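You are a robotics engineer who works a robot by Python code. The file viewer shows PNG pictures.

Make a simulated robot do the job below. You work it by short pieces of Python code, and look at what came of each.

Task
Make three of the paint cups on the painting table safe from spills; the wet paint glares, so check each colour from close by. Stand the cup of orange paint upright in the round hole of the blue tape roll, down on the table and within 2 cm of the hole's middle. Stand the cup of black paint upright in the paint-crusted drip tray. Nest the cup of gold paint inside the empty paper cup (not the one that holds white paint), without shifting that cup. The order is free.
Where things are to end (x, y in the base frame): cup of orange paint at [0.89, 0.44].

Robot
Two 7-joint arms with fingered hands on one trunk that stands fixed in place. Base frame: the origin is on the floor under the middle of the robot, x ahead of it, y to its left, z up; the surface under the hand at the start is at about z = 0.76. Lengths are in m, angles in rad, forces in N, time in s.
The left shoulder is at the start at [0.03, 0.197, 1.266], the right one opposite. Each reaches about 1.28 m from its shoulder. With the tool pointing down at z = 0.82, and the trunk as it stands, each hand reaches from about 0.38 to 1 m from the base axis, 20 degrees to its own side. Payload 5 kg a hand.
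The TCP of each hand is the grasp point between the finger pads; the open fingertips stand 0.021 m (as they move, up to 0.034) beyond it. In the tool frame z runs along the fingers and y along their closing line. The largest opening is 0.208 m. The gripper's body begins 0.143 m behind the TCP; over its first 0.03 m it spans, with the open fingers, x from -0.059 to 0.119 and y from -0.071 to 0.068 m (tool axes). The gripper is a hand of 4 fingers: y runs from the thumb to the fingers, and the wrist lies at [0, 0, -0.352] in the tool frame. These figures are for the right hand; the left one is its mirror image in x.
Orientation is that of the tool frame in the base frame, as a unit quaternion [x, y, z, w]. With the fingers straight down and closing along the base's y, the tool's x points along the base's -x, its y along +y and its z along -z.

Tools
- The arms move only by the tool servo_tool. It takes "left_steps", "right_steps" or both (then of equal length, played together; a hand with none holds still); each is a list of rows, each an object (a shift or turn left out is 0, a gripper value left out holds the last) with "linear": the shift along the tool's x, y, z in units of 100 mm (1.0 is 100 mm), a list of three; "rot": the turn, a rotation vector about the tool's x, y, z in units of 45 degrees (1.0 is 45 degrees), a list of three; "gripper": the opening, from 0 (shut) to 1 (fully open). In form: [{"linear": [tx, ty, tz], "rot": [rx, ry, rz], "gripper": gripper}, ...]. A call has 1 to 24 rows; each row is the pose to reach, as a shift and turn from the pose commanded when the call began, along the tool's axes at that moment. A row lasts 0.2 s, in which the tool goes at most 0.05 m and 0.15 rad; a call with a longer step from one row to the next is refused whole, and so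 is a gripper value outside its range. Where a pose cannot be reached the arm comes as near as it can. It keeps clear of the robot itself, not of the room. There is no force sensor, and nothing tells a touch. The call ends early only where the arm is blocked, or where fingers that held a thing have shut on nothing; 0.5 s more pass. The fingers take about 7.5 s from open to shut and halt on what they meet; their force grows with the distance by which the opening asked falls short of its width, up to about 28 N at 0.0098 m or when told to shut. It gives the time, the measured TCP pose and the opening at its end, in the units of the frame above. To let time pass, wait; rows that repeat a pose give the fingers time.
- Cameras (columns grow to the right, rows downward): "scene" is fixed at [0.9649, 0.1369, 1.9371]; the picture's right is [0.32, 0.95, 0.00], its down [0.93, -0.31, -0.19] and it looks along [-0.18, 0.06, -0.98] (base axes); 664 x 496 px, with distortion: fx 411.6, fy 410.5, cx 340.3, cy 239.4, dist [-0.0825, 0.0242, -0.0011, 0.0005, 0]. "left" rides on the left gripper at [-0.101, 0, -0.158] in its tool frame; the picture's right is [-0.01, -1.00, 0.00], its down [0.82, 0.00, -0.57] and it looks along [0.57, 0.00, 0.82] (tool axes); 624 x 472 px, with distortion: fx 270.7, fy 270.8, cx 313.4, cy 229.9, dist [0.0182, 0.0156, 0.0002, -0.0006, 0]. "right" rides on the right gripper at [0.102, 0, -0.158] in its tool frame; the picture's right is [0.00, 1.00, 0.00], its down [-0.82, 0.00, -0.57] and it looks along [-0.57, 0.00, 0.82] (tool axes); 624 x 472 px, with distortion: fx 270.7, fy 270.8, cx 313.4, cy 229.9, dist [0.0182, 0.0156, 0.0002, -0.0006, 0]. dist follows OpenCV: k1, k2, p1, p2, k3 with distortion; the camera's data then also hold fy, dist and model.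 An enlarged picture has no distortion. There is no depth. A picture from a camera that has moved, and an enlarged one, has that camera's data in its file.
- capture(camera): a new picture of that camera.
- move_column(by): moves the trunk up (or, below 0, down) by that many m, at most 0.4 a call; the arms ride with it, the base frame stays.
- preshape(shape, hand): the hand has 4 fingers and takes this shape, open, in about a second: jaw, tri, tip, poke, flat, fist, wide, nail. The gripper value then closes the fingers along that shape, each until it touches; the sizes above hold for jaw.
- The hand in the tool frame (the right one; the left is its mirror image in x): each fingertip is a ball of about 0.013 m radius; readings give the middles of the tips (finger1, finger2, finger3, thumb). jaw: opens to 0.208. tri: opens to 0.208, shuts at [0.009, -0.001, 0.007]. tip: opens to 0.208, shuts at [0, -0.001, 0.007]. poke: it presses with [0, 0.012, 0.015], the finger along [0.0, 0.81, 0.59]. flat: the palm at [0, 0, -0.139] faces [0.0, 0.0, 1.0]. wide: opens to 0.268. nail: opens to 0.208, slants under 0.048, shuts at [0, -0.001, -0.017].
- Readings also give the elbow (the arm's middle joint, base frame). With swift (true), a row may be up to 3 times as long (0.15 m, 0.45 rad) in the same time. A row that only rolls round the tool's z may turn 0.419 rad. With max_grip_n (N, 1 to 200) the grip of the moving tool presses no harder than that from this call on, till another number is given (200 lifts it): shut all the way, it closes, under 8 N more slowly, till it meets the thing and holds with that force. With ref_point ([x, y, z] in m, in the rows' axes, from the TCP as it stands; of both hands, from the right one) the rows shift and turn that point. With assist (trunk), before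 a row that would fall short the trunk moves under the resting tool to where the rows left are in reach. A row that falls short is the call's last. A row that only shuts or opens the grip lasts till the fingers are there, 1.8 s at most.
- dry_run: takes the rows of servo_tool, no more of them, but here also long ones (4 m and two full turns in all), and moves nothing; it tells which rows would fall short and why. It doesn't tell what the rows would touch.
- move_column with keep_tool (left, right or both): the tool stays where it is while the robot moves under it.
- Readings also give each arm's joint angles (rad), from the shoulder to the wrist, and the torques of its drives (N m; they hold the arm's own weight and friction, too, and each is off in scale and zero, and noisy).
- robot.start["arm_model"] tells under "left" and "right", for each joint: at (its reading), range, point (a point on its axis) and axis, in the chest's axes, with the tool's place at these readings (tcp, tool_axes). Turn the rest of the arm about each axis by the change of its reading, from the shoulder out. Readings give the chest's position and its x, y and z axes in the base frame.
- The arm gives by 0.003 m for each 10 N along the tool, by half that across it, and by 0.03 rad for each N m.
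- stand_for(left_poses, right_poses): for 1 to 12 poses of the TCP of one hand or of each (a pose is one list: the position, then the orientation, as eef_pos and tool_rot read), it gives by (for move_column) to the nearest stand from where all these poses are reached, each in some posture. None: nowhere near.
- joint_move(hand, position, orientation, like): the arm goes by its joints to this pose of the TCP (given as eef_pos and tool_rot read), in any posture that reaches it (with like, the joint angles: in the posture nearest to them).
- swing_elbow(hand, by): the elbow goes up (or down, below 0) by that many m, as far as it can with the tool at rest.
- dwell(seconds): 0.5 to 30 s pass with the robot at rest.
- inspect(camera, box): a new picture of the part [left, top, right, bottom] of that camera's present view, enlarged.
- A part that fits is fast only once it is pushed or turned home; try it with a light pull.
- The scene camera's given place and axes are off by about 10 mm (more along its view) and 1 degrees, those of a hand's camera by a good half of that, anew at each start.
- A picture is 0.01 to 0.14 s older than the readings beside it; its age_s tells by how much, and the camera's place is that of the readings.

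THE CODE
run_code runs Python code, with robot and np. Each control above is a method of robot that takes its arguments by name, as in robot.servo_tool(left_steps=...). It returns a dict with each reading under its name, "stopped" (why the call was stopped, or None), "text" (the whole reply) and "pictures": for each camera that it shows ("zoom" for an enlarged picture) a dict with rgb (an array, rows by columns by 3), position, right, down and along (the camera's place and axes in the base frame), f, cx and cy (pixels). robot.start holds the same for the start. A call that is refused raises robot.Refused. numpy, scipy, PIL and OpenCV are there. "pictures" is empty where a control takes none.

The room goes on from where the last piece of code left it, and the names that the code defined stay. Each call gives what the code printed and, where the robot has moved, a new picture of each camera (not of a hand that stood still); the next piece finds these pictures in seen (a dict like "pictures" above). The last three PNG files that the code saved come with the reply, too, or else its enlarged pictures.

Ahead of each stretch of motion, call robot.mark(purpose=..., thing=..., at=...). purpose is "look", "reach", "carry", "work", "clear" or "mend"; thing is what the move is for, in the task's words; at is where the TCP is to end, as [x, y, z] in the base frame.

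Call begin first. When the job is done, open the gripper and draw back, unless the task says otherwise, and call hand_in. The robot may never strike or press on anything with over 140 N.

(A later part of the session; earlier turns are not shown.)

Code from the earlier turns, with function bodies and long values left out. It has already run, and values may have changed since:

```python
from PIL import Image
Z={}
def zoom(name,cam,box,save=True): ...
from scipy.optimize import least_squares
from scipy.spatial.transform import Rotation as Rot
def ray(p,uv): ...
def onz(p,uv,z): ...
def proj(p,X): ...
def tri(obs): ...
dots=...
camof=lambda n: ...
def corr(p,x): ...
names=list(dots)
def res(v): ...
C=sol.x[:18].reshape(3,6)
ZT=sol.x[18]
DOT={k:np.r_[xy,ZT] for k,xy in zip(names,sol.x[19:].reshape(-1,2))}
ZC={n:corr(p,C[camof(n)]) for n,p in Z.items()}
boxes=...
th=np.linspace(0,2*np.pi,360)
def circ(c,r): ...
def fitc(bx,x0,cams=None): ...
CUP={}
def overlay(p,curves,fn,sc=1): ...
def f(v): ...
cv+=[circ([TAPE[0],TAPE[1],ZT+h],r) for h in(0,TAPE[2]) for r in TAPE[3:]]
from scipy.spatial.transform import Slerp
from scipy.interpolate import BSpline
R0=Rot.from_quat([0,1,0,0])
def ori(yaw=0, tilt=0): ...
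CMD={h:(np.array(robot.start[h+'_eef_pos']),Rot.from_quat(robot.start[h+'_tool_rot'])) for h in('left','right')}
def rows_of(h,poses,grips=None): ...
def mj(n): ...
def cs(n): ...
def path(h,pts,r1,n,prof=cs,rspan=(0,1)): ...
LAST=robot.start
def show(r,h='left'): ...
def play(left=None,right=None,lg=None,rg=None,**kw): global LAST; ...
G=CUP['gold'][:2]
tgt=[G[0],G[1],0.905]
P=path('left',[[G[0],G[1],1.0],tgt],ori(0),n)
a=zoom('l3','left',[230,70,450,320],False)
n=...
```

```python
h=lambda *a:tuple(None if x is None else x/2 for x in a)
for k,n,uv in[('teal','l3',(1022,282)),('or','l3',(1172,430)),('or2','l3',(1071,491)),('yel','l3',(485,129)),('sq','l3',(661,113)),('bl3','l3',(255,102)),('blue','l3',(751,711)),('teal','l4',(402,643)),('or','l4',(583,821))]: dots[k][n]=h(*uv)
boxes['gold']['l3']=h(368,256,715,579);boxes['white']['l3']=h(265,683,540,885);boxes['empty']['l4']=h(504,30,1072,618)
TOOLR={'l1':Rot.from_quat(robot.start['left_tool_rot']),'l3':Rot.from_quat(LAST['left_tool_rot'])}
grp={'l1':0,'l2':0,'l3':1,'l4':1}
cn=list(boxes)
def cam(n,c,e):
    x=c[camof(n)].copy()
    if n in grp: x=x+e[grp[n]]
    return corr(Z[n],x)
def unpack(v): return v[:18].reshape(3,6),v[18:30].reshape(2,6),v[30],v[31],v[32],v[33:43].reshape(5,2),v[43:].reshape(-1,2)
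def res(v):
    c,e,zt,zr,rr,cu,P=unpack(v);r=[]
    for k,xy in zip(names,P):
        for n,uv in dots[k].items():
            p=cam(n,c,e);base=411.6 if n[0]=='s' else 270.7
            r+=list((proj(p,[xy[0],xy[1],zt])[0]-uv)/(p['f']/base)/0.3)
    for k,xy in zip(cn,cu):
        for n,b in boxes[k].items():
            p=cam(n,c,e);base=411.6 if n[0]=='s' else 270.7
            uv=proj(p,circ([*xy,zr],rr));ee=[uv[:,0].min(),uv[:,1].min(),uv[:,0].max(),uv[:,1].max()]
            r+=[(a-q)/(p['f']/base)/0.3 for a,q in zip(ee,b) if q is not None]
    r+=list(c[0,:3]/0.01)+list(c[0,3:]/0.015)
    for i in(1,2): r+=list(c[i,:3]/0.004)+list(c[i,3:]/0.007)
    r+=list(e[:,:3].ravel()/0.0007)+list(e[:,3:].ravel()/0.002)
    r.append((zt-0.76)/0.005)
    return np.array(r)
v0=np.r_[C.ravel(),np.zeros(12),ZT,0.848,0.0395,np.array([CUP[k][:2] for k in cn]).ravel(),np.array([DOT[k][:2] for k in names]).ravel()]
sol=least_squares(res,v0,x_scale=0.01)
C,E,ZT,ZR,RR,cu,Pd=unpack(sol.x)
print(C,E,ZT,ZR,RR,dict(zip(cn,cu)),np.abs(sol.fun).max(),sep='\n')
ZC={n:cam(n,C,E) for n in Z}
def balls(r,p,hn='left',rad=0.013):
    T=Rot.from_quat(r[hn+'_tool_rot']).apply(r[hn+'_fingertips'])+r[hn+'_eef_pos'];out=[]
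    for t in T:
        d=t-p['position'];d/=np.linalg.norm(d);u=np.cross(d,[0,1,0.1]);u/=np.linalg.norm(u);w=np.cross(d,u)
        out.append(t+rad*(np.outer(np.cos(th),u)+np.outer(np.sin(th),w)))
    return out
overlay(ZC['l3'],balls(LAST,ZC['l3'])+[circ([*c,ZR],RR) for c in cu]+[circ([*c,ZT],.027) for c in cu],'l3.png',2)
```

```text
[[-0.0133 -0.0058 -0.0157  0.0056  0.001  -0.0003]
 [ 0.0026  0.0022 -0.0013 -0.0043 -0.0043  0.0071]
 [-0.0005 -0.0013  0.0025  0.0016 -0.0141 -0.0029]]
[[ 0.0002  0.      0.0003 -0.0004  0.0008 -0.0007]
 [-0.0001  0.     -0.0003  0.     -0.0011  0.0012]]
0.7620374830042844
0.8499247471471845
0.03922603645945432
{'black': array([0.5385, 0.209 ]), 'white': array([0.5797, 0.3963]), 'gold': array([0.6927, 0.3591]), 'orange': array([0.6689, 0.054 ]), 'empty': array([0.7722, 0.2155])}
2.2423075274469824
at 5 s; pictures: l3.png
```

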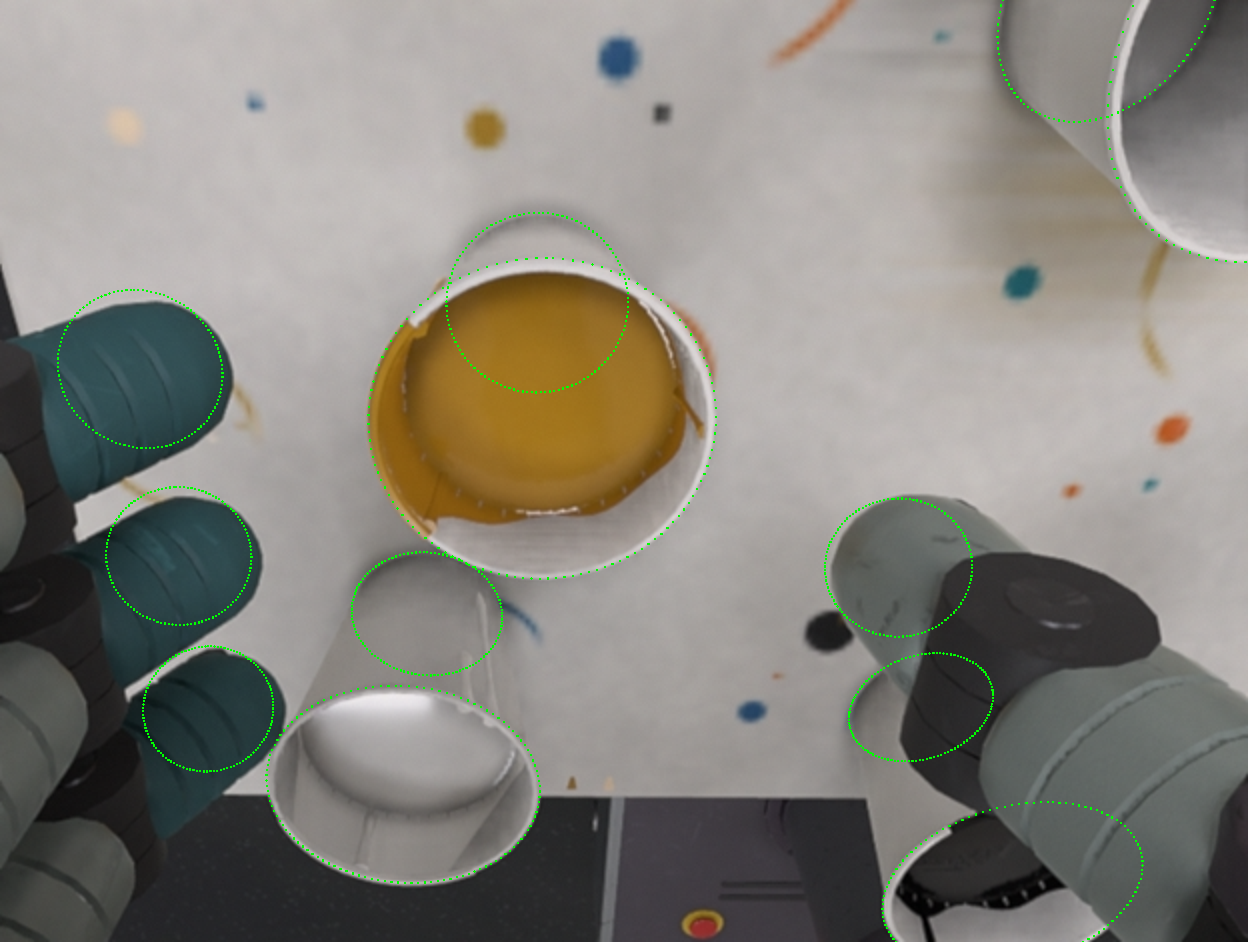

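```python
POS={k:c+[0.0003,0.0015] for k,c in zip(cn,cu)}
G=POS['gold']
tgt=[G[0],G[1]+0.0017,0.846]
robot.mark(purpose='reach',thing='cup of gold paint',at=tgt)
P=path('left',[tgt],ori(0),6)
P+= [P[-1]]*2
r=play(left=P,lg=[0.48]*6+[0,0],max_grip_n=6)
print(r['text'])
```

```text
t 9.4 stopped None pos [0.6925, 0.3611, 0.848] cmd [0.693  0.3623 0.846 ] rot [0.0, 1.0, 0.001, 0.001] w 0.0549
 tips [[-0.0377, 0.0281, 0.009], [-0.0003, 0.0464, 0.008], [0.0372, 0.0284, 0.0079], [0.0007, -0.049, 0.0064]]
 tips world [[0.7302, 0.3892, 0.8391], [0.6928, 0.4075, 0.8401], [0.6553, 0.3895, 0.8401], [0.6918, 0.3121, 0.8415]]
 q [0.079, 0.789, -0.255, 1.679, -0.283, 0.613, 1.545] tau [-14.38, -63.58, 1.62, -17.35, -0.55, -0.07, 0.16] elbow [0.3972, 0.3367, 1.5434] chest [0.0056, 0.0008, 1.2652]
t: 9.4
left_eef_pos: [0.6925, 0.3611, 0.848]
left_tool_rot: [0.0, 1.0, 0.001, 0.001]
left_grip_width: 0.0549
left_shape: jaw
left_fingertips: [[-0.0377, 0.0281, 0.009], [-0.0003, 0.0464, 0.008], [0.0372, 0.0284, 0.0079], [0.0007, -0.049, 0.0064]]
left_joint angles: [0.079, 0.789, -0.255, 1.679, -0.283, 0.613, 1.545]
left_joint torques: [-14.38, -63.58, 1.62, -17.35, -0.55, -0.07, 0.16]
left_elbow: [0.3972, 0.3367, 1.5434]
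right_eef_pos: [0.7399, -0.1325, 1.0721]
right_tool_rot: [0.0, 1.0, -0.001, -0.002]
right_grip_width: 0.2078
right_shape: jaw
right_fingertips: [[0.0361, 0.1156, 0.0094], [0.0, 0.1149, 0.0088], [-0.0369, 0.116, 0.0092], [0.0002, -0.1193, 0.0063]]
right_joint angles: [0.007, 0.675, 0.257, 1.52, -0.571, 1.107, -1.075]
right_joint torques: [-14.62, -43.88, 17.68, -19.86, 0.02, -0.29, 0.76]
right_elbow: [0.3625, -0.308, 1.5966]
left joints allow a turn about the tool's z of: [5.061, -2.443]
trunk travel left (down, up): [-0.118, 0.372]
chest position: [0.0056, 0.0008, 1.2652]
chest axes: [[1.0, 0.0, -0.0046], [0.0, 1.0, -0.0006], [0.0046, 0.0006, 1.0]]
at 9 s; pictures: scene, left
```

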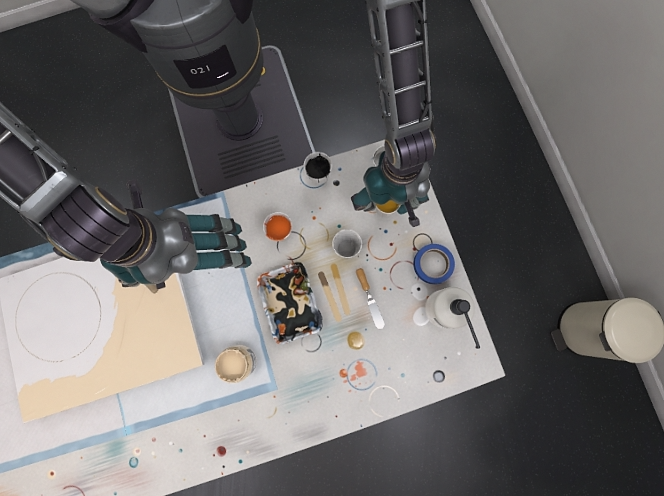

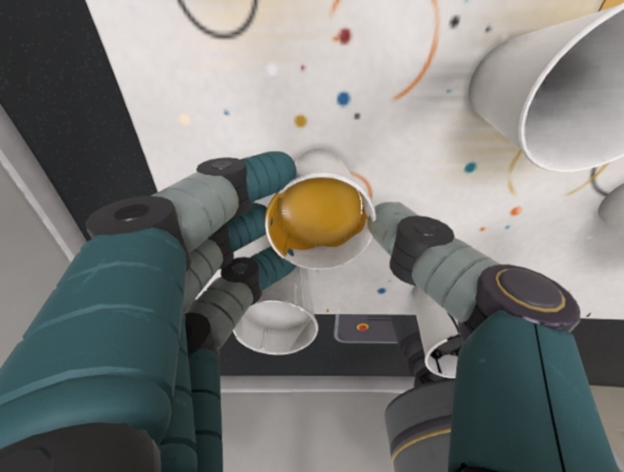

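```python
zoom('l5','left',[230,110,410,300],False);ZC['l5']=corr(Z['l5'],C[1])
def held(r):
    T=np.array(r['left_fingertips'])
    s=least_squares(lambda v:np.hypot(T[:,0]-v[0],T[:,1]-v[1])-v[2],[0,0,.048]);return s.x,s.fun
print(held(LAST));GR=LAST
overlay(ZC['l5'],[circ([*cu[2],ZR],RR),circ([*cu[2],ZT],.027)],'l5.png',2)
Ec=POS['empty'];p0=CMD['left'][0]
tgt=[Ec[0],Ec[1]+0.0013,0.955]
robot.mark(purpose='carry',thing='cup of gold paint',at=[tgt[0],tgt[1],0.862])
P=path('left',[[p0[0],p0[1],0.975],[tgt[0]-0.01,tgt[1]+0.02,0.98],tgt],ori(0),18)
print(np.array([p for p,_ in P]))
r=play(left=P)
print(held(r))
zoom('l6','left',[230,110,410,300],False);ZC['l6']=corr(Z['l6'],C[1])
d=np.array(r['left_eef_pos'])-GR['left_eef_pos']
overlay(ZC['l6'],[circ(np.r_[cu[2],ZR]+d,RR),circ(np.r_[cu[2],ZT]+d,.027),circ([*cu[4],ZR],RR),circ([*cu[4],ZT],.027)],'l6.png',2)
```

```text
(array([-0.0001, -0.0013,  0.0477]), array([ 0., -0.,  0., -0.]))
[[0.693  0.3623 0.848 ]
 [0.693  0.3622 0.854 ]
 [0.6932 0.362  0.8638]
 [0.6936 0.3613 0.877 ]
 [0.6944 0.3597 0.8933]
 [0.6961 0.3568 0.9119]
 [0.6991 0.3514 0.9319]
 [0.7042 0.3424 0.9516]
 [0.7121 0.3282 0.9678]
 [0.7225 0.3096 0.9763]
 [0.7334 0.2902 0.9777]
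 [0.7436 0.2719 0.977 ]
 [0.7527 0.2555 0.9747]
 [0.7603 0.2415 0.9708]
 [0.7661 0.2308 0.9657]
 [0.7699 0.2235 0.9604]
 [0.7719 0.2195 0.9565]
 [0.7725 0.2183 0.955 ]]
t 13.4 stopped None pos [0.7711, 0.2168, 0.9554] cmd [0.7725 0.2183 0.955 ] rot [0.0, 1.0, 0.001, 0.002] w 0.0539
 tips [[-0.0371, 0.0268, 0.0088], [-0.0001, 0.0456, 0.008], [0.0364, 0.0284, 0.008], [-0.0001, -0.0483, 0.006]]
 tips world [[0.8082, 0.2436, 0.9468], [0.7712, 0.2624, 0.9475], [0.7347, 0.2452, 0.9473], [0.7712, 0.1685, 0.9493]]
 q [-0.15, 0.803, -0.23, 1.487, -0.248, 0.867, 1.719] tau [-16.04, -67.15, 2.86, -23.4, -0.41, -0.19, 0.1] elbow [0.4026, 0.2559, 1.5628] chest [0.0062, 0.0004, 1.2634]
(array([ 0.0003, -0.0014,  0.0469]), array([-0.0001,  0.0001, -0.0001,  0.    ]))
at 13 s; pictures: scene, left, l5.png, l6.png
```

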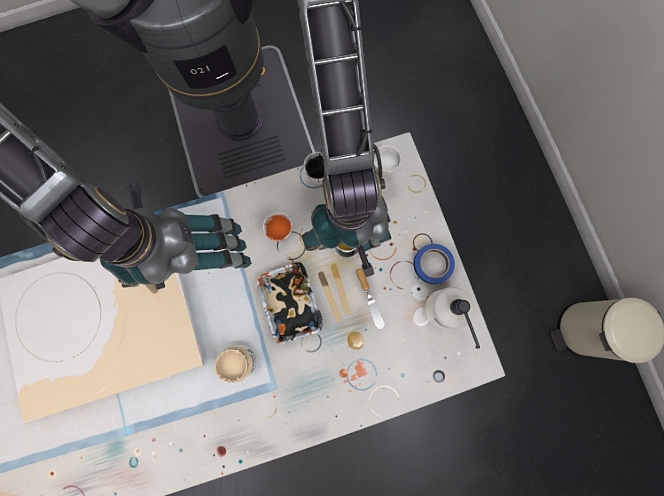

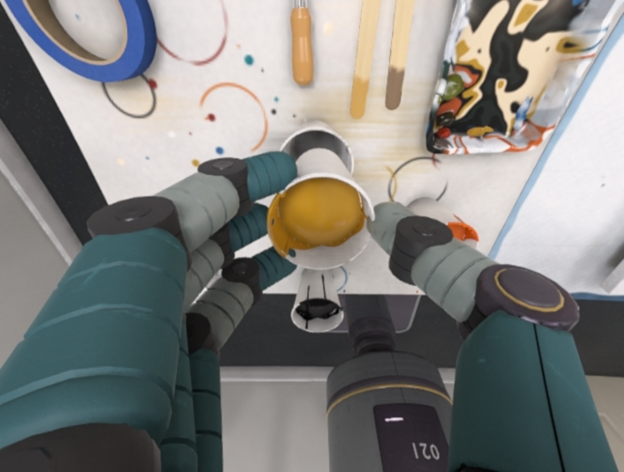

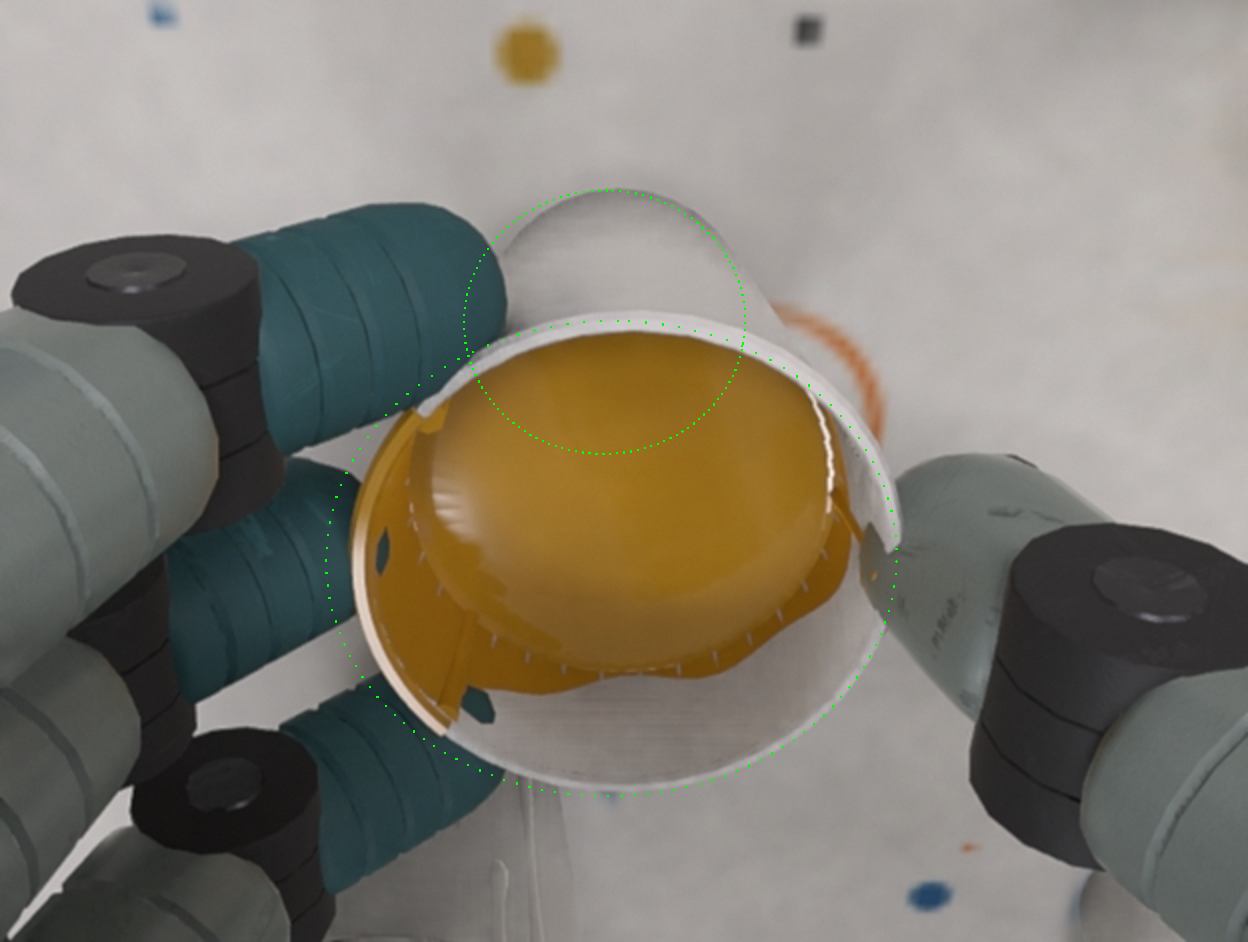

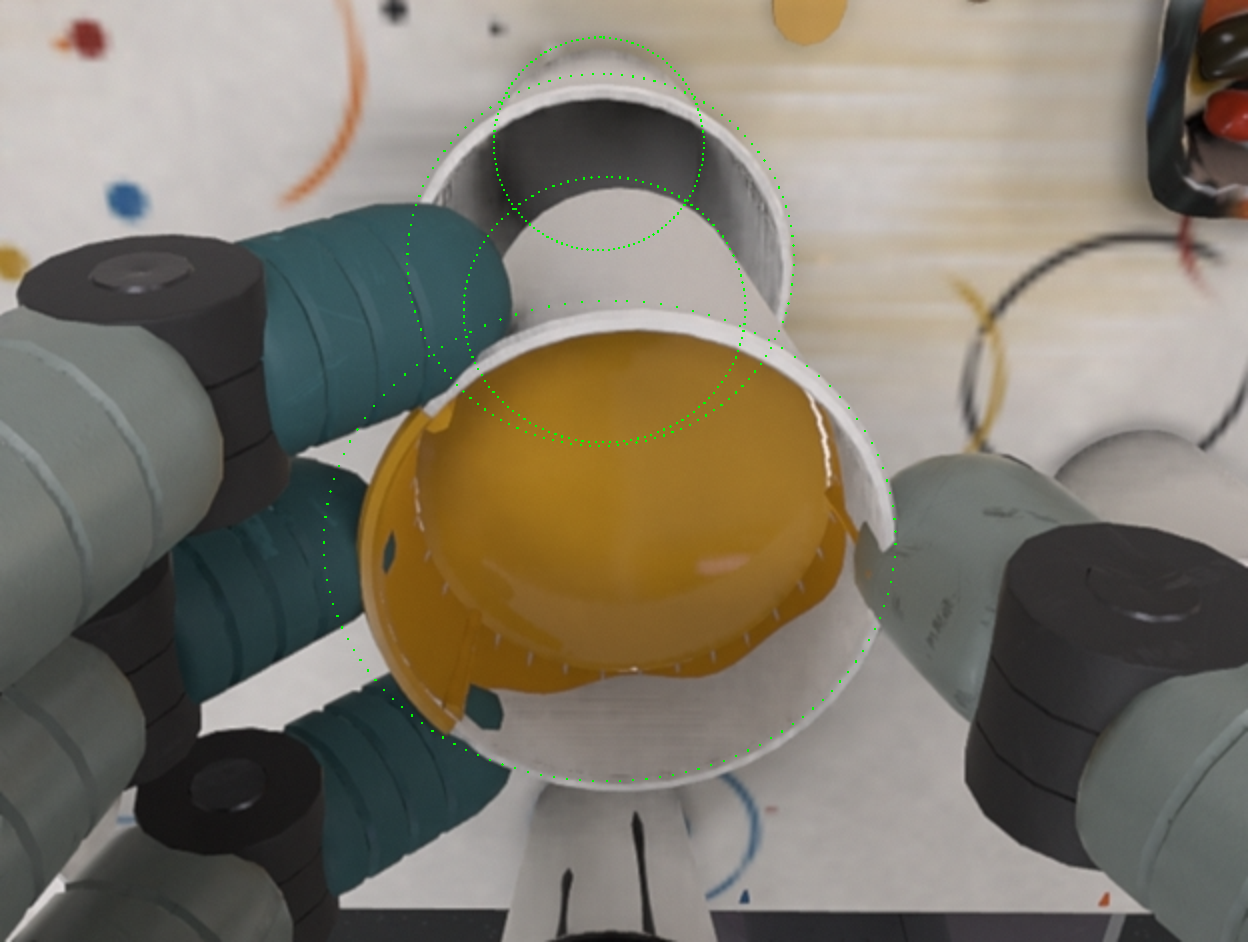

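```python
from scipy.ndimage import map_coordinates, gaussian_filter
z=zoom('l7','left',[270,110,370,190],False);ZC['l7']=corr(z,C[1])
im=Image.fromarray(z['rgb']).resize((z['rgb'].shape[1]*2,z['rgb'].shape[0]*2),Image.BICUBIC);im.save('l7.png')
def fitpts(p,pts,zz,r=None):
    W=np.array([onz(p,uv,zz)[:2] for uv in pts])
    if r is None:
        s=least_squares(lambda v:np.linalg.norm(W-v[:2],axis=1)-v[2],[*W.mean(0)-[.02,0],.03])
    else: s=least_squares(lambda v:np.linalg.norm(W-v[:2],axis=1)-r,W.mean(0)-[.02,0])
    return s.x,np.abs(s.fun).max()
H=lambda L:[(a/2,b/2) for a,b in L]
print('empty rim',fitpts(ZC['l6'],H([(420,200),(455,145),(500,110),(600,85),(700,110),(755,160),(790,250),(783,315)]),ZR))
print('held base',fitpts(ZC['l6'],H([(505,252),(540,215),(580,194),(620,188),(680,203),(730,245)]),0.868,0.0265))
print('held rim',fitpts(ZC['l6'],H([(360,550),(420,410),(520,330),(630,309),(750,335),(850,415),(896,540),(800,735),(630,791),(480,752)]),0.957))
```

```text
empty rim (array([0.7706, 0.2158, 0.0391]), np.float64(0.0002753122931209856))
held base (array([0.7689, 0.2119]), np.float64(0.00038080585400098593))
held rim (array([0.7694, 0.2121, 0.0386]), np.float64(0.0015307997420902705))
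at 13 s; pictures: l7.png
```

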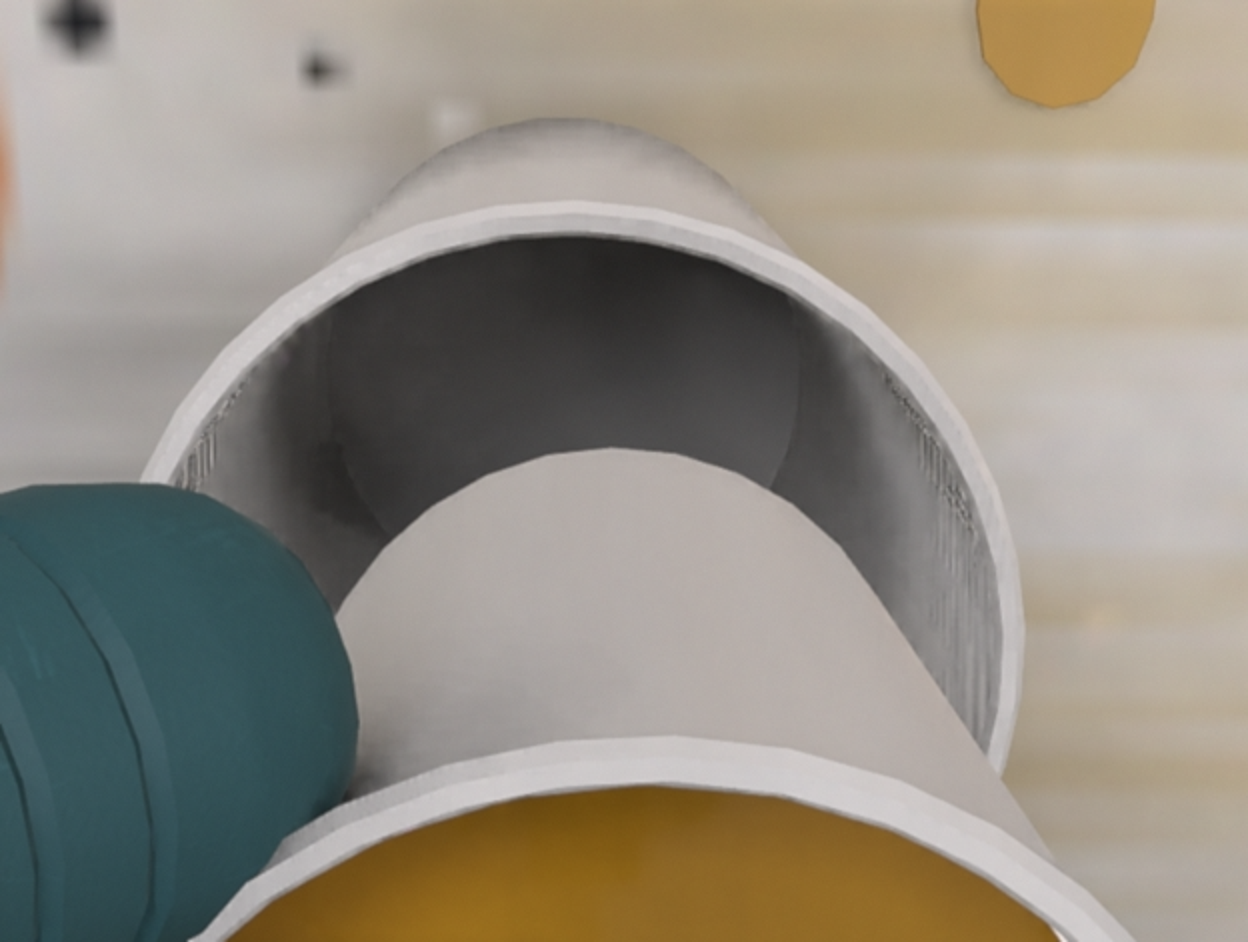

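```python
tgt=[0.7734,0.2216,0.879]
robot.mark(purpose='carry',thing='cup of gold paint',at=[tgt[0],tgt[1],0.863])
P=path('left',[[tgt[0],tgt[1],0.94],tgt],ori(0),10)
r=play(left=P)
print(held(r))
z=zoom('l8','left',[230,110,410,300],False);ZC['l8']=corr(Z['l8'],C[1])
overlay(ZC['l8'],[circ([*cu[4],ZR],RR),circ([*cu[4],ZT],.027)],'l8.png',2)
```

```text
t 15.8 stopped None pos [0.7737, 0.2207, 0.8807] cmd [0.7734 0.2216 0.879 ] rot [0.0, 1.0, 0.0, 0.002] w 0.0539
 tips [[-0.0371, 0.0268, 0.0088], [-0.0001, 0.0456, 0.008], [0.0364, 0.0284, 0.008], [-0.0001, -0.0483, 0.006]]
 tips world [[0.8108, 0.2475, 0.872], [0.7738, 0.2663, 0.8727], [0.7373, 0.2491, 0.8726], [0.7738, 0.1724, 0.8747]]
 q [-0.101, 0.897, -0.22, 1.485, -0.262, 0.766, 1.723] tau [-16.28, -69.93, 2.21, -21.41, -0.44, -0.21, 0.15] elbow [0.4278, 0.2577, 1.5224] chest [0.0063, 0.0005, 1.2631]
(array([ 0.0003, -0.0014,  0.0469]), array([-0.0001,  0.0001, -0.0001,  0.    ]))
at 16 s; pictures: scene, left, l8.png
```

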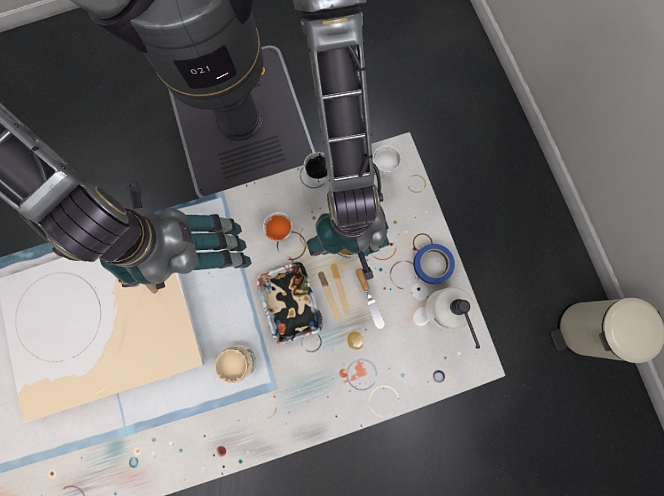

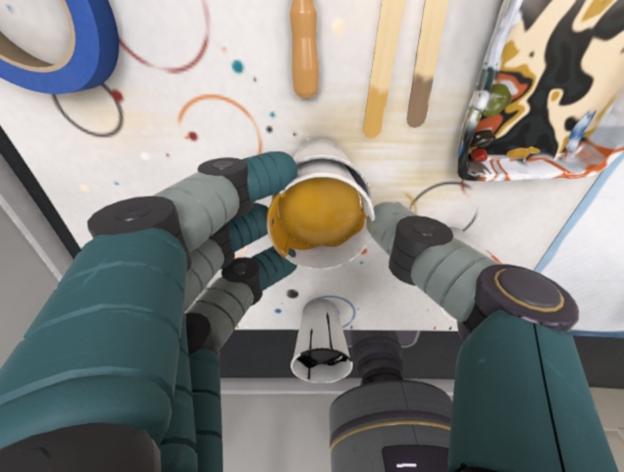

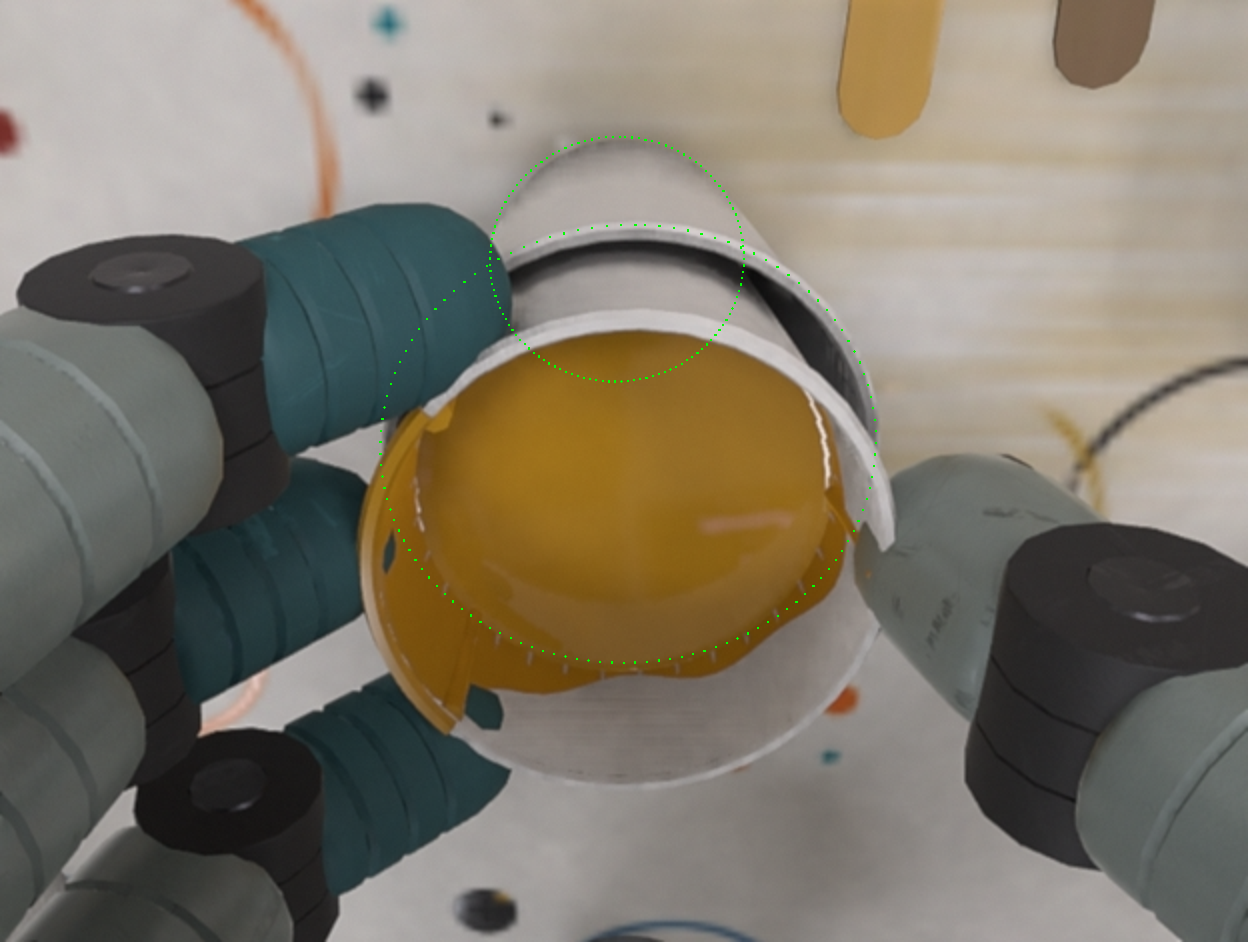

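```python
tgt=[0.7734,0.2214,0.8655]
robot.mark(purpose='carry',thing='cup of gold paint',at=tgt)
r=play(left=path('left',[tgt],ori(0),5))
zoom('l9','left',[230,110,410,300],False);ZC['l9']=corr(Z['l9'],C[1])
overlay(ZC['l9'],[circ([*cu[4],ZR],RR),circ([*cu[4],ZT],.027)],'l9.png',2)
if not r['stopped']:
    robot.mark(purpose='clear',thing='cup of gold paint',at=tgt)
    r=play(left=[CMD['left']],lg=[0.48])
    zoom('l10','left',[230,110,410,300],False);ZC['l10']=corr(Z['l10'],C[1])
    overlay(ZC['l10'],[circ([*cu[4],ZR],RR),circ([*cu[4],ZT],.027)],'l10.png',2)
```

```text
t 17.1 stopped None pos [0.7726, 0.2202, 0.8689] cmd [0.7734 0.2214 0.8655] rot [-0.001, 1.0, 0.0, 0.003] w 0.0543
 tips [[-0.0371, 0.0268, 0.0088], [-0.0002, 0.0451, 0.0093], [0.0364, 0.0284, 0.008], [0.0002, -0.049, 0.0056]]
 tips world [[0.8097, 0.2471, 0.8603], [0.7728, 0.2653, 0.8596], [0.7362, 0.2485, 0.8607], [0.7725, 0.1712, 0.8633]]
 q [-0.098, 0.915, -0.223, 1.484, -0.26, 0.749, 1.723] tau [-14.48, -65.01, 1.97, -19.13, -0.55, -0.22, 0.1] elbow [0.4345, 0.2556, 1.5194] chest [0.0059, 0.0003, 1.2632]
t 18.8 stopped None pos [0.7735, 0.2203, 0.868] cmd [0.7734 0.2214 0.8655] rot [0.0, 1.0, 0.0, 0.003] w 0.1009
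 tips [[-0.0373, 0.0629, 0.009], [0.0002, 0.063, 0.0088], [0.037, 0.0621, 0.008], [-0.0003, -0.0658, 0.0062]]
 tips world [[0.8109, 0.2832, 0.8592], [0.7734, 0.2833, 0.8592], [0.7365, 0.2824, 0.8598], [0.7738, 0.1545, 0.8618]]
 q [-0.098, 0.915, -0.222, 1.484, -0.26, 0.749, 1.723] tau [-15.57, -67.51, 2.09, -20.04, -0.51, -0.08, 0.14] elbow [0.4335, 0.2578, 1.5166] chest [0.0061, 0.0004, 1.2631]
at 19 s; pictures: scene, left, l9.png, l10.png
```

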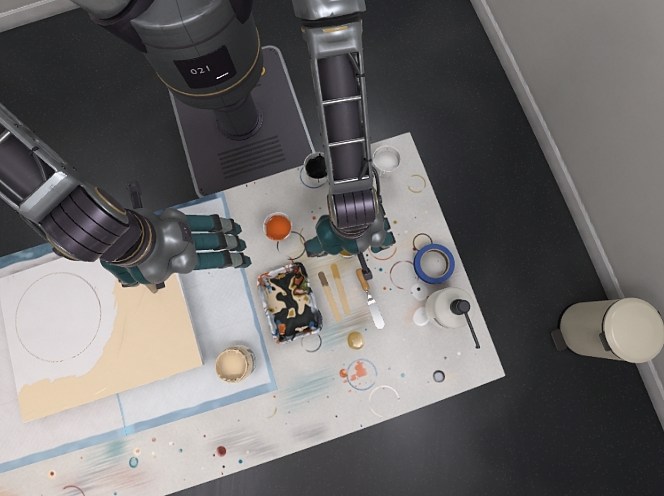

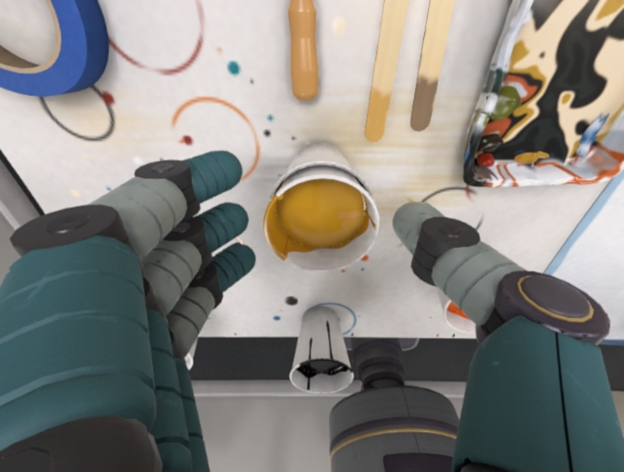

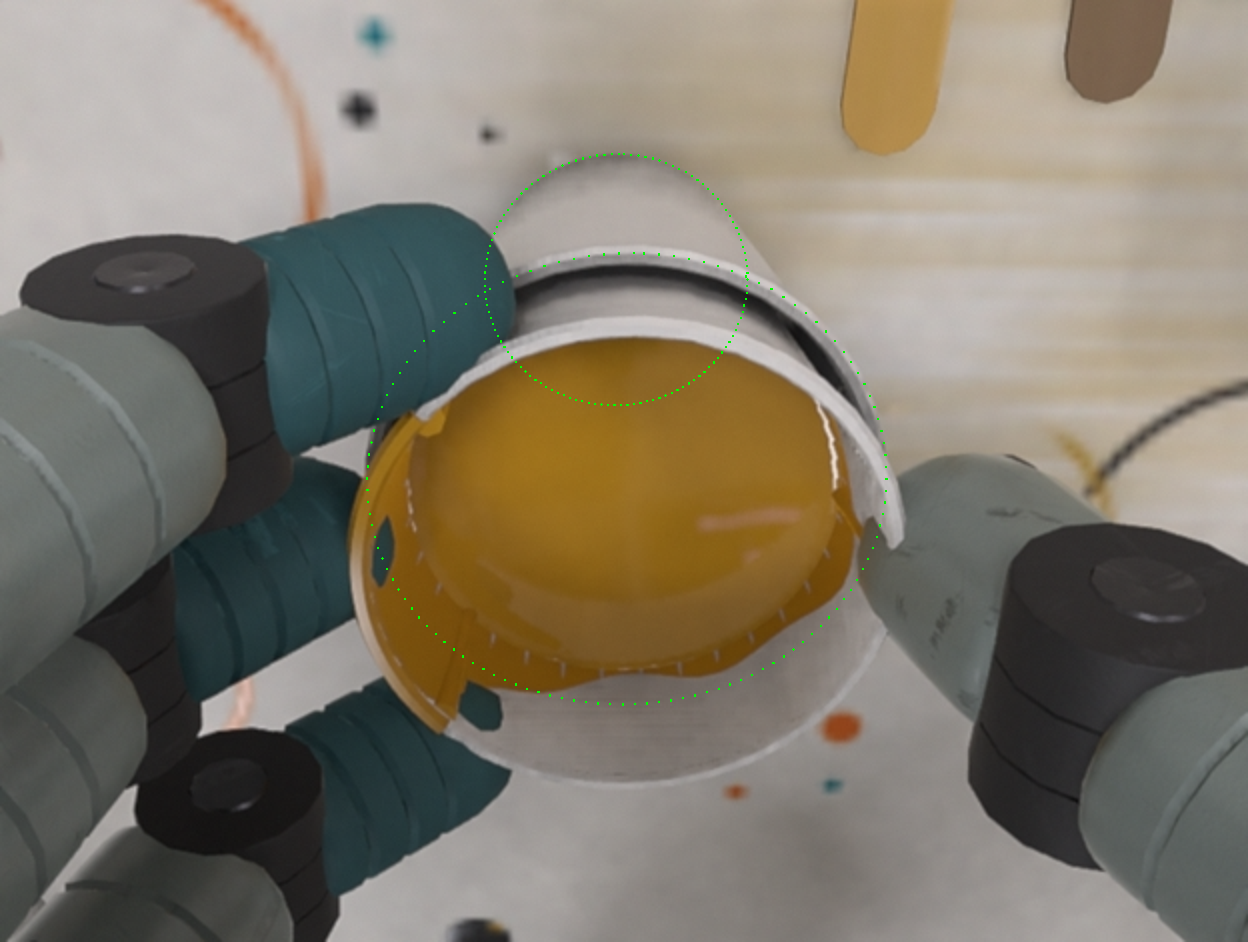

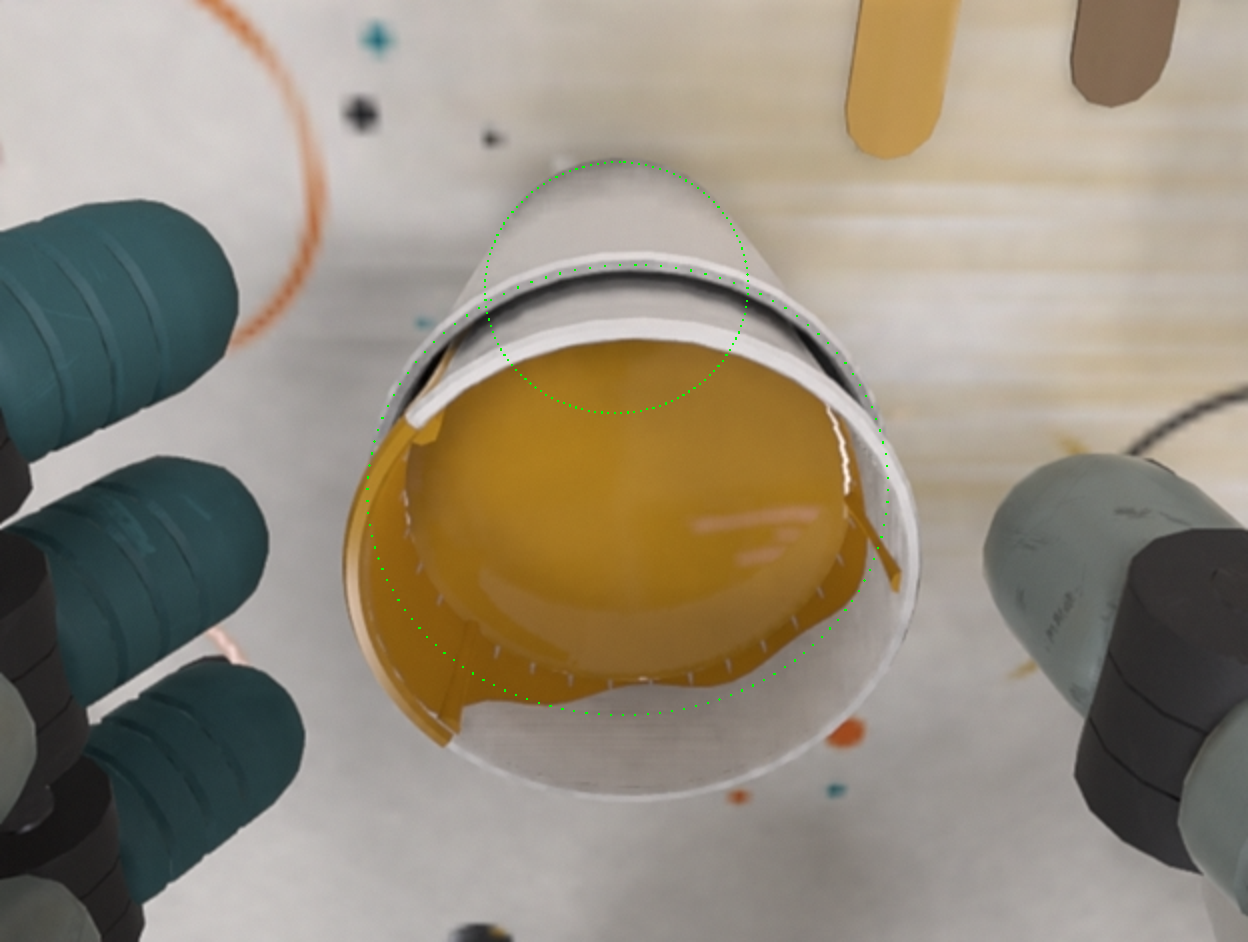

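```python
print('gold rim',fitc({'l10':h(343,318,921,802)},[.772,.215,.87,.039]))
for zz in(0.866,0.87,0.874):print(zz,fitpts(ZC['l10'],H([(343,560),(410,415),(520,342),(632,318),(750,342),(870,430),(921,570),(800,755),(630,802),(450,748)]),zz))
zoom('l11','left',[260,290,390,400],False);ZC['l11']=corr(Z['l11'],C[1])
overlay(ZC['l11'],[circ([*cu[0],ZR],RR),circ([*cu[0],ZT],.027)],'l11.png',1)
for a,b in [((357,222),(345,250)),((241,260),(223,252)),((378,152),(414,208)),((268,366),(208,343)),((352,36),(468,82)),((246,440),(173,411)),((281,191),(291,200))]:
    print(tri([(ZC['s4'],a),(ZC['r2'],b)]))
cs_=np.array([onz(ZC['s4'],uv,ZT+0.028) for uv in [(150,110),(358,36),(466,366),(246,441)]]);print(cs_,cs_.mean(0))
TR=np.array([0.872,0.014])
zoom('l12','left',[440,0,624,200],False);ZC['l12']=corr(Z['l12'],C[1])
overlay(ZC['l12'],[circ([*TR,ZT+.005],.027)],'l12.png',1)
overlay(ZC['s4'],[circ([*TR,ZT+.005],.027)],'s4o.png',1)
```

```text
gold rim (array([-12.5957,  -0.7486, -18.9294,   5.1363]), array([-0.2009,  0.2145,  0.2001, -0.273 ]))
0.866 (array([0.7691, 0.2151, 0.0408]), np.float64(0.0005880508155477124))
0.87 (array([0.7718, 0.2153, 0.0398]), np.float64(0.0005732998435422909))
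0.874 (array([0.7746, 0.2155, 0.0388]), np.float64(0.0005585488714732537))
(array([0.8689, 0.0456, 0.7682]), [np.float64(0.00010422988811681889), np.float64(0.00010422988811692363)])
(array([ 0.8687, -0.0227,  0.77  ]), [np.float64(2.5656697345580363e-06), np.float64(2.5656697345088215e-06)])
(array([0.8365, 0.0698, 0.7857]), [np.float64(0.00032951653965819717), np.float64(0.0003295165396581828)])
(array([ 0.929 , -0.0247,  0.7692]), [np.float64(0.0006473674931306276), np.float64(0.0006473674931305561)])
(array([0.7701, 0.0761, 0.7933]), [np.float64(0.0007560059005604963), np.float64(0.0007560059005603432)])
(array([ 0.9636, -0.0449,  0.7901]), [np.float64(0.0002855999486815032), np.float64(0.0002855999486814888)])
(array([0.8386, 0.01  , 0.7693]), [np.float64(0.000260830290691735), np.float64(0.00026083029069171065)])
[[ 0.7744 -0.0446  0.79  ]
 [ 0.7712  0.0786  0.79  ]
 [ 0.964   0.0805  0.79  ]
 [ 0.9642 -0.0454  0.79  ]] [0.8685 0.0173 0.79  ]
at 19 s; pictures: l11.png, l12.png, s4o.png
```

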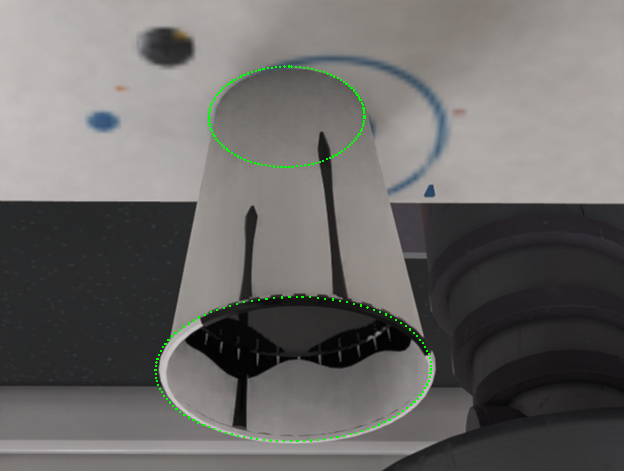

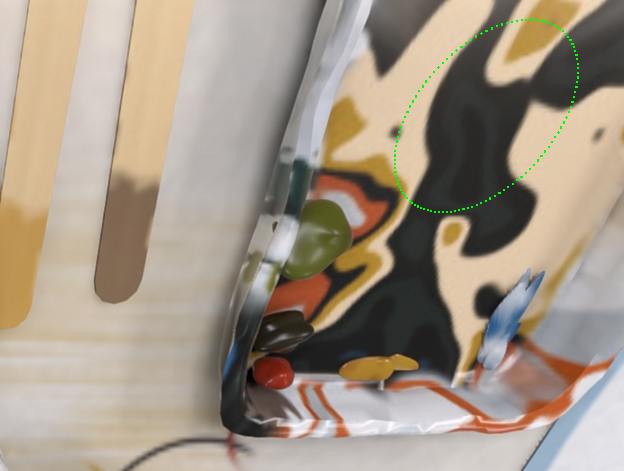

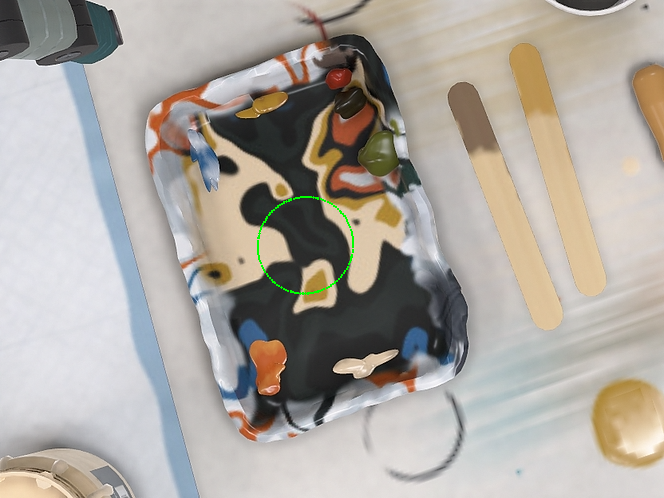

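```python
p0=CMD['left'][0]
B=cu[0]+[0.0,0.0042]
tgt=[B[0],B[1],0.841]
robot.mark(purpose='reach',thing='cup of black paint',at=tgt)
n=19
P=path('left',[[p0[0],p0[1],0.90],[p0[0],p0[1],0.94],[B[0],B[1],0.94],[B[0],B[1],0.885],tgt],ori(0),n)
PR=path('right',[[0.73,-0.32,1.072]],None,n)
print(np.array([p for p,_ in P]))
r=play(left=P,right=PR,lg=[0.5]*n)
zoom('l13','left',[230,110,410,300],False);ZC['l13']=corr(Z['l13'],C[1])
overlay(ZC['l13'],[circ([*cu[0],ZR],RR),circ([*cu[0],ZT],.027)],'l13.png',1)
```

```text
[[0.7734 0.2214 0.8681]
 [0.7734 0.2214 0.8757]
 [0.7734 0.2214 0.8882]
 [0.7734 0.2214 0.9052]
 [0.7708 0.2213 0.9255]
 [0.7482 0.2205 0.9342]
 [0.7211 0.2196 0.9378]
 [0.6918 0.2185 0.9394]
 [0.6612 0.2175 0.94  ]
 [0.6301 0.2164 0.9396]
 [0.5995 0.2153 0.9379]
 [0.5704 0.2143 0.9337]
 [0.5451 0.2134 0.924 ]
 [0.5385 0.2132 0.9017]
 [0.5385 0.2132 0.8807]
 [0.5385 0.2132 0.8637]
 [0.5385 0.2132 0.8512]
 [0.5385 0.2132 0.8436]
 [0.5385 0.2132 0.841 ]]
t 23.5 stopped None pos [0.5385, 0.2112, 0.8426] cmd [0.5385 0.2132 0.841 ] rot [0.0, 1.0, 0.0, 0.0] w 0.1029
 tips [[-0.0374, 0.0641, 0.0094], [-0.0002, 0.0647, 0.0092], [0.0379, 0.0632, 0.0085], [-0.0008, -0.0664, 0.0052]]
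 tips world [[0.5759, 0.2753, 0.8332], [0.5387, 0.2759, 0.8334], [0.5006, 0.2744, 0.8341], [0.5393, 0.1448, 0.8374]]
 q [-0.237, 0.7, -0.367, 2.166, -0.393, 0.309, 1.901] tau [-11.9, -48.35, 0.56, -8.64, -0.51, -0.17, 0.2] elbow [0.3608, 0.2551, 1.6078] chest [0.0048, -0.0011, 1.2648]
t 23.5 stopped None pos [0.7304, -0.3204, 1.0743] cmd [ 0.73  -0.32   1.072] rot [0.0, 1.0, -0.001, -0.002] w 0.2078
 tips [[0.0361, 0.1156, 0.0094], [0.0, 0.1149, 0.0088], [-0.0369, 0.116, 0.0092], [0.0002, -0.1193, 0.0063]]
 tips world [[0.6943, -0.2048, 1.0648], [0.7304, -0.2055, 1.0653], [0.7673, -0.2044, 1.0647], [0.7302, -0.4397, 1.0682]]
 q [0.243, 0.576, 0.232, 1.529, -0.541, 1.094, -1.358] tau [-13.95, -44.28, 17.32, -19.79, -0.12, -0.22, 0.8] elbow [0.3196, -0.3846, 1.5988] chest [0.0048, -0.0011, 1.2648]
at 24 s; pictures: scene, right, left, l13.png
```

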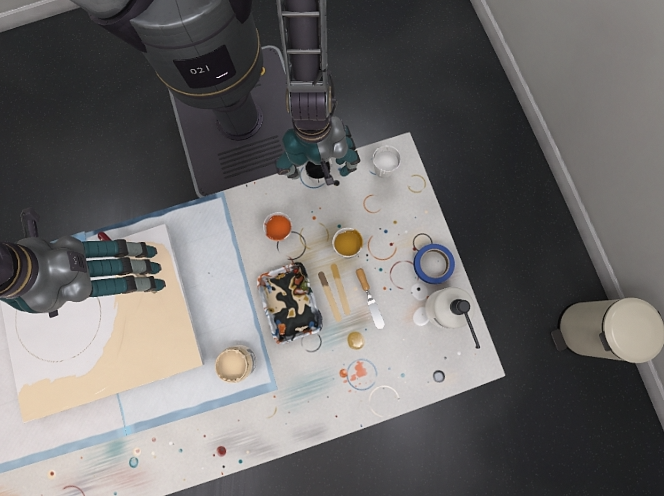

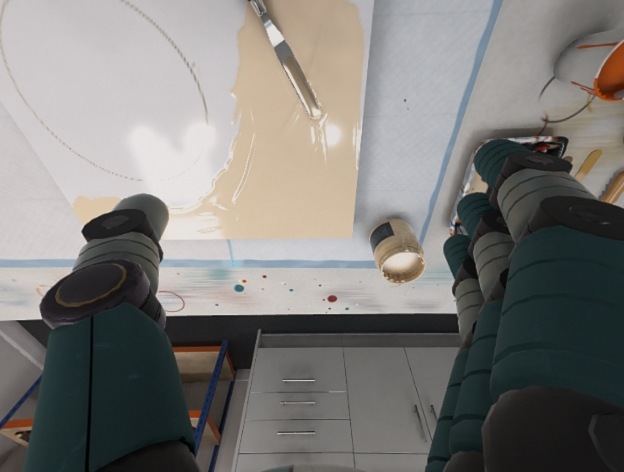

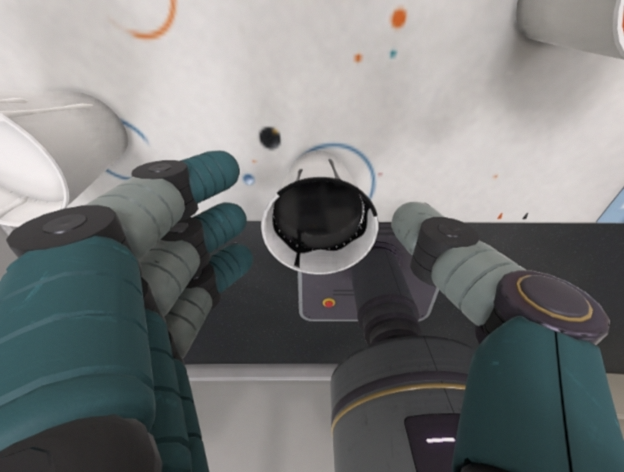

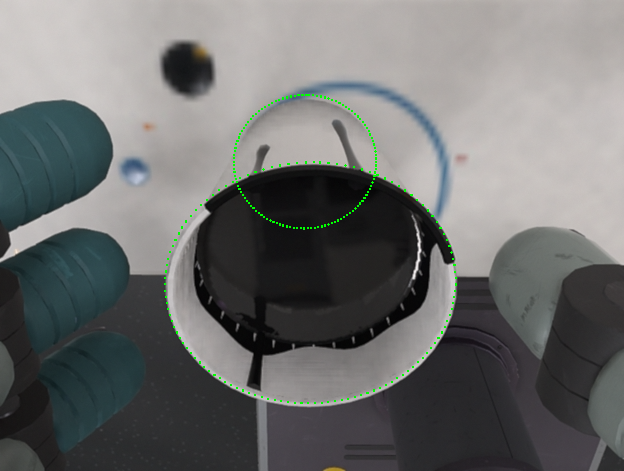

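```python
r=play(left=[CMD['left']]*2,lg=[0,0],max_grip_n=5.5)
print(held(r));GR=r
zoom('l14','left',[230,110,410,300])
```

```text
t 27.0 stopped None pos [0.5385, 0.2112, 0.8423] cmd [0.5385 0.2132 0.841 ] rot [0.0, 1.0, 0.001, 0.0] w 0.0558
 tips [[-0.0367, 0.0269, 0.008], [0.0005, 0.046, 0.008], [0.0362, 0.0289, 0.0076], [0.0007, -0.0489, 0.0052]]
 tips world [[0.5752, 0.2381, 0.8344], [0.538, 0.2572, 0.8344], [0.5023, 0.2401, 0.8348], [0.5378, 0.1623, 0.837]]
 q [-0.239, 0.702, -0.368, 2.166, -0.393, 0.309, 1.901] tau [-11.85, -48.5, 0.86, -8.53, -0.51, -0.17, 0.11] elbow [0.3635, 0.2511, 1.6077] chest [0.0049, -0.0012, 1.2648]
(array([ 0.0006, -0.0016,  0.0472]), array([-0.0003,  0.0004, -0.0003,  0.0001]))
at 27 s; pictures: scene, left, l14.png
```

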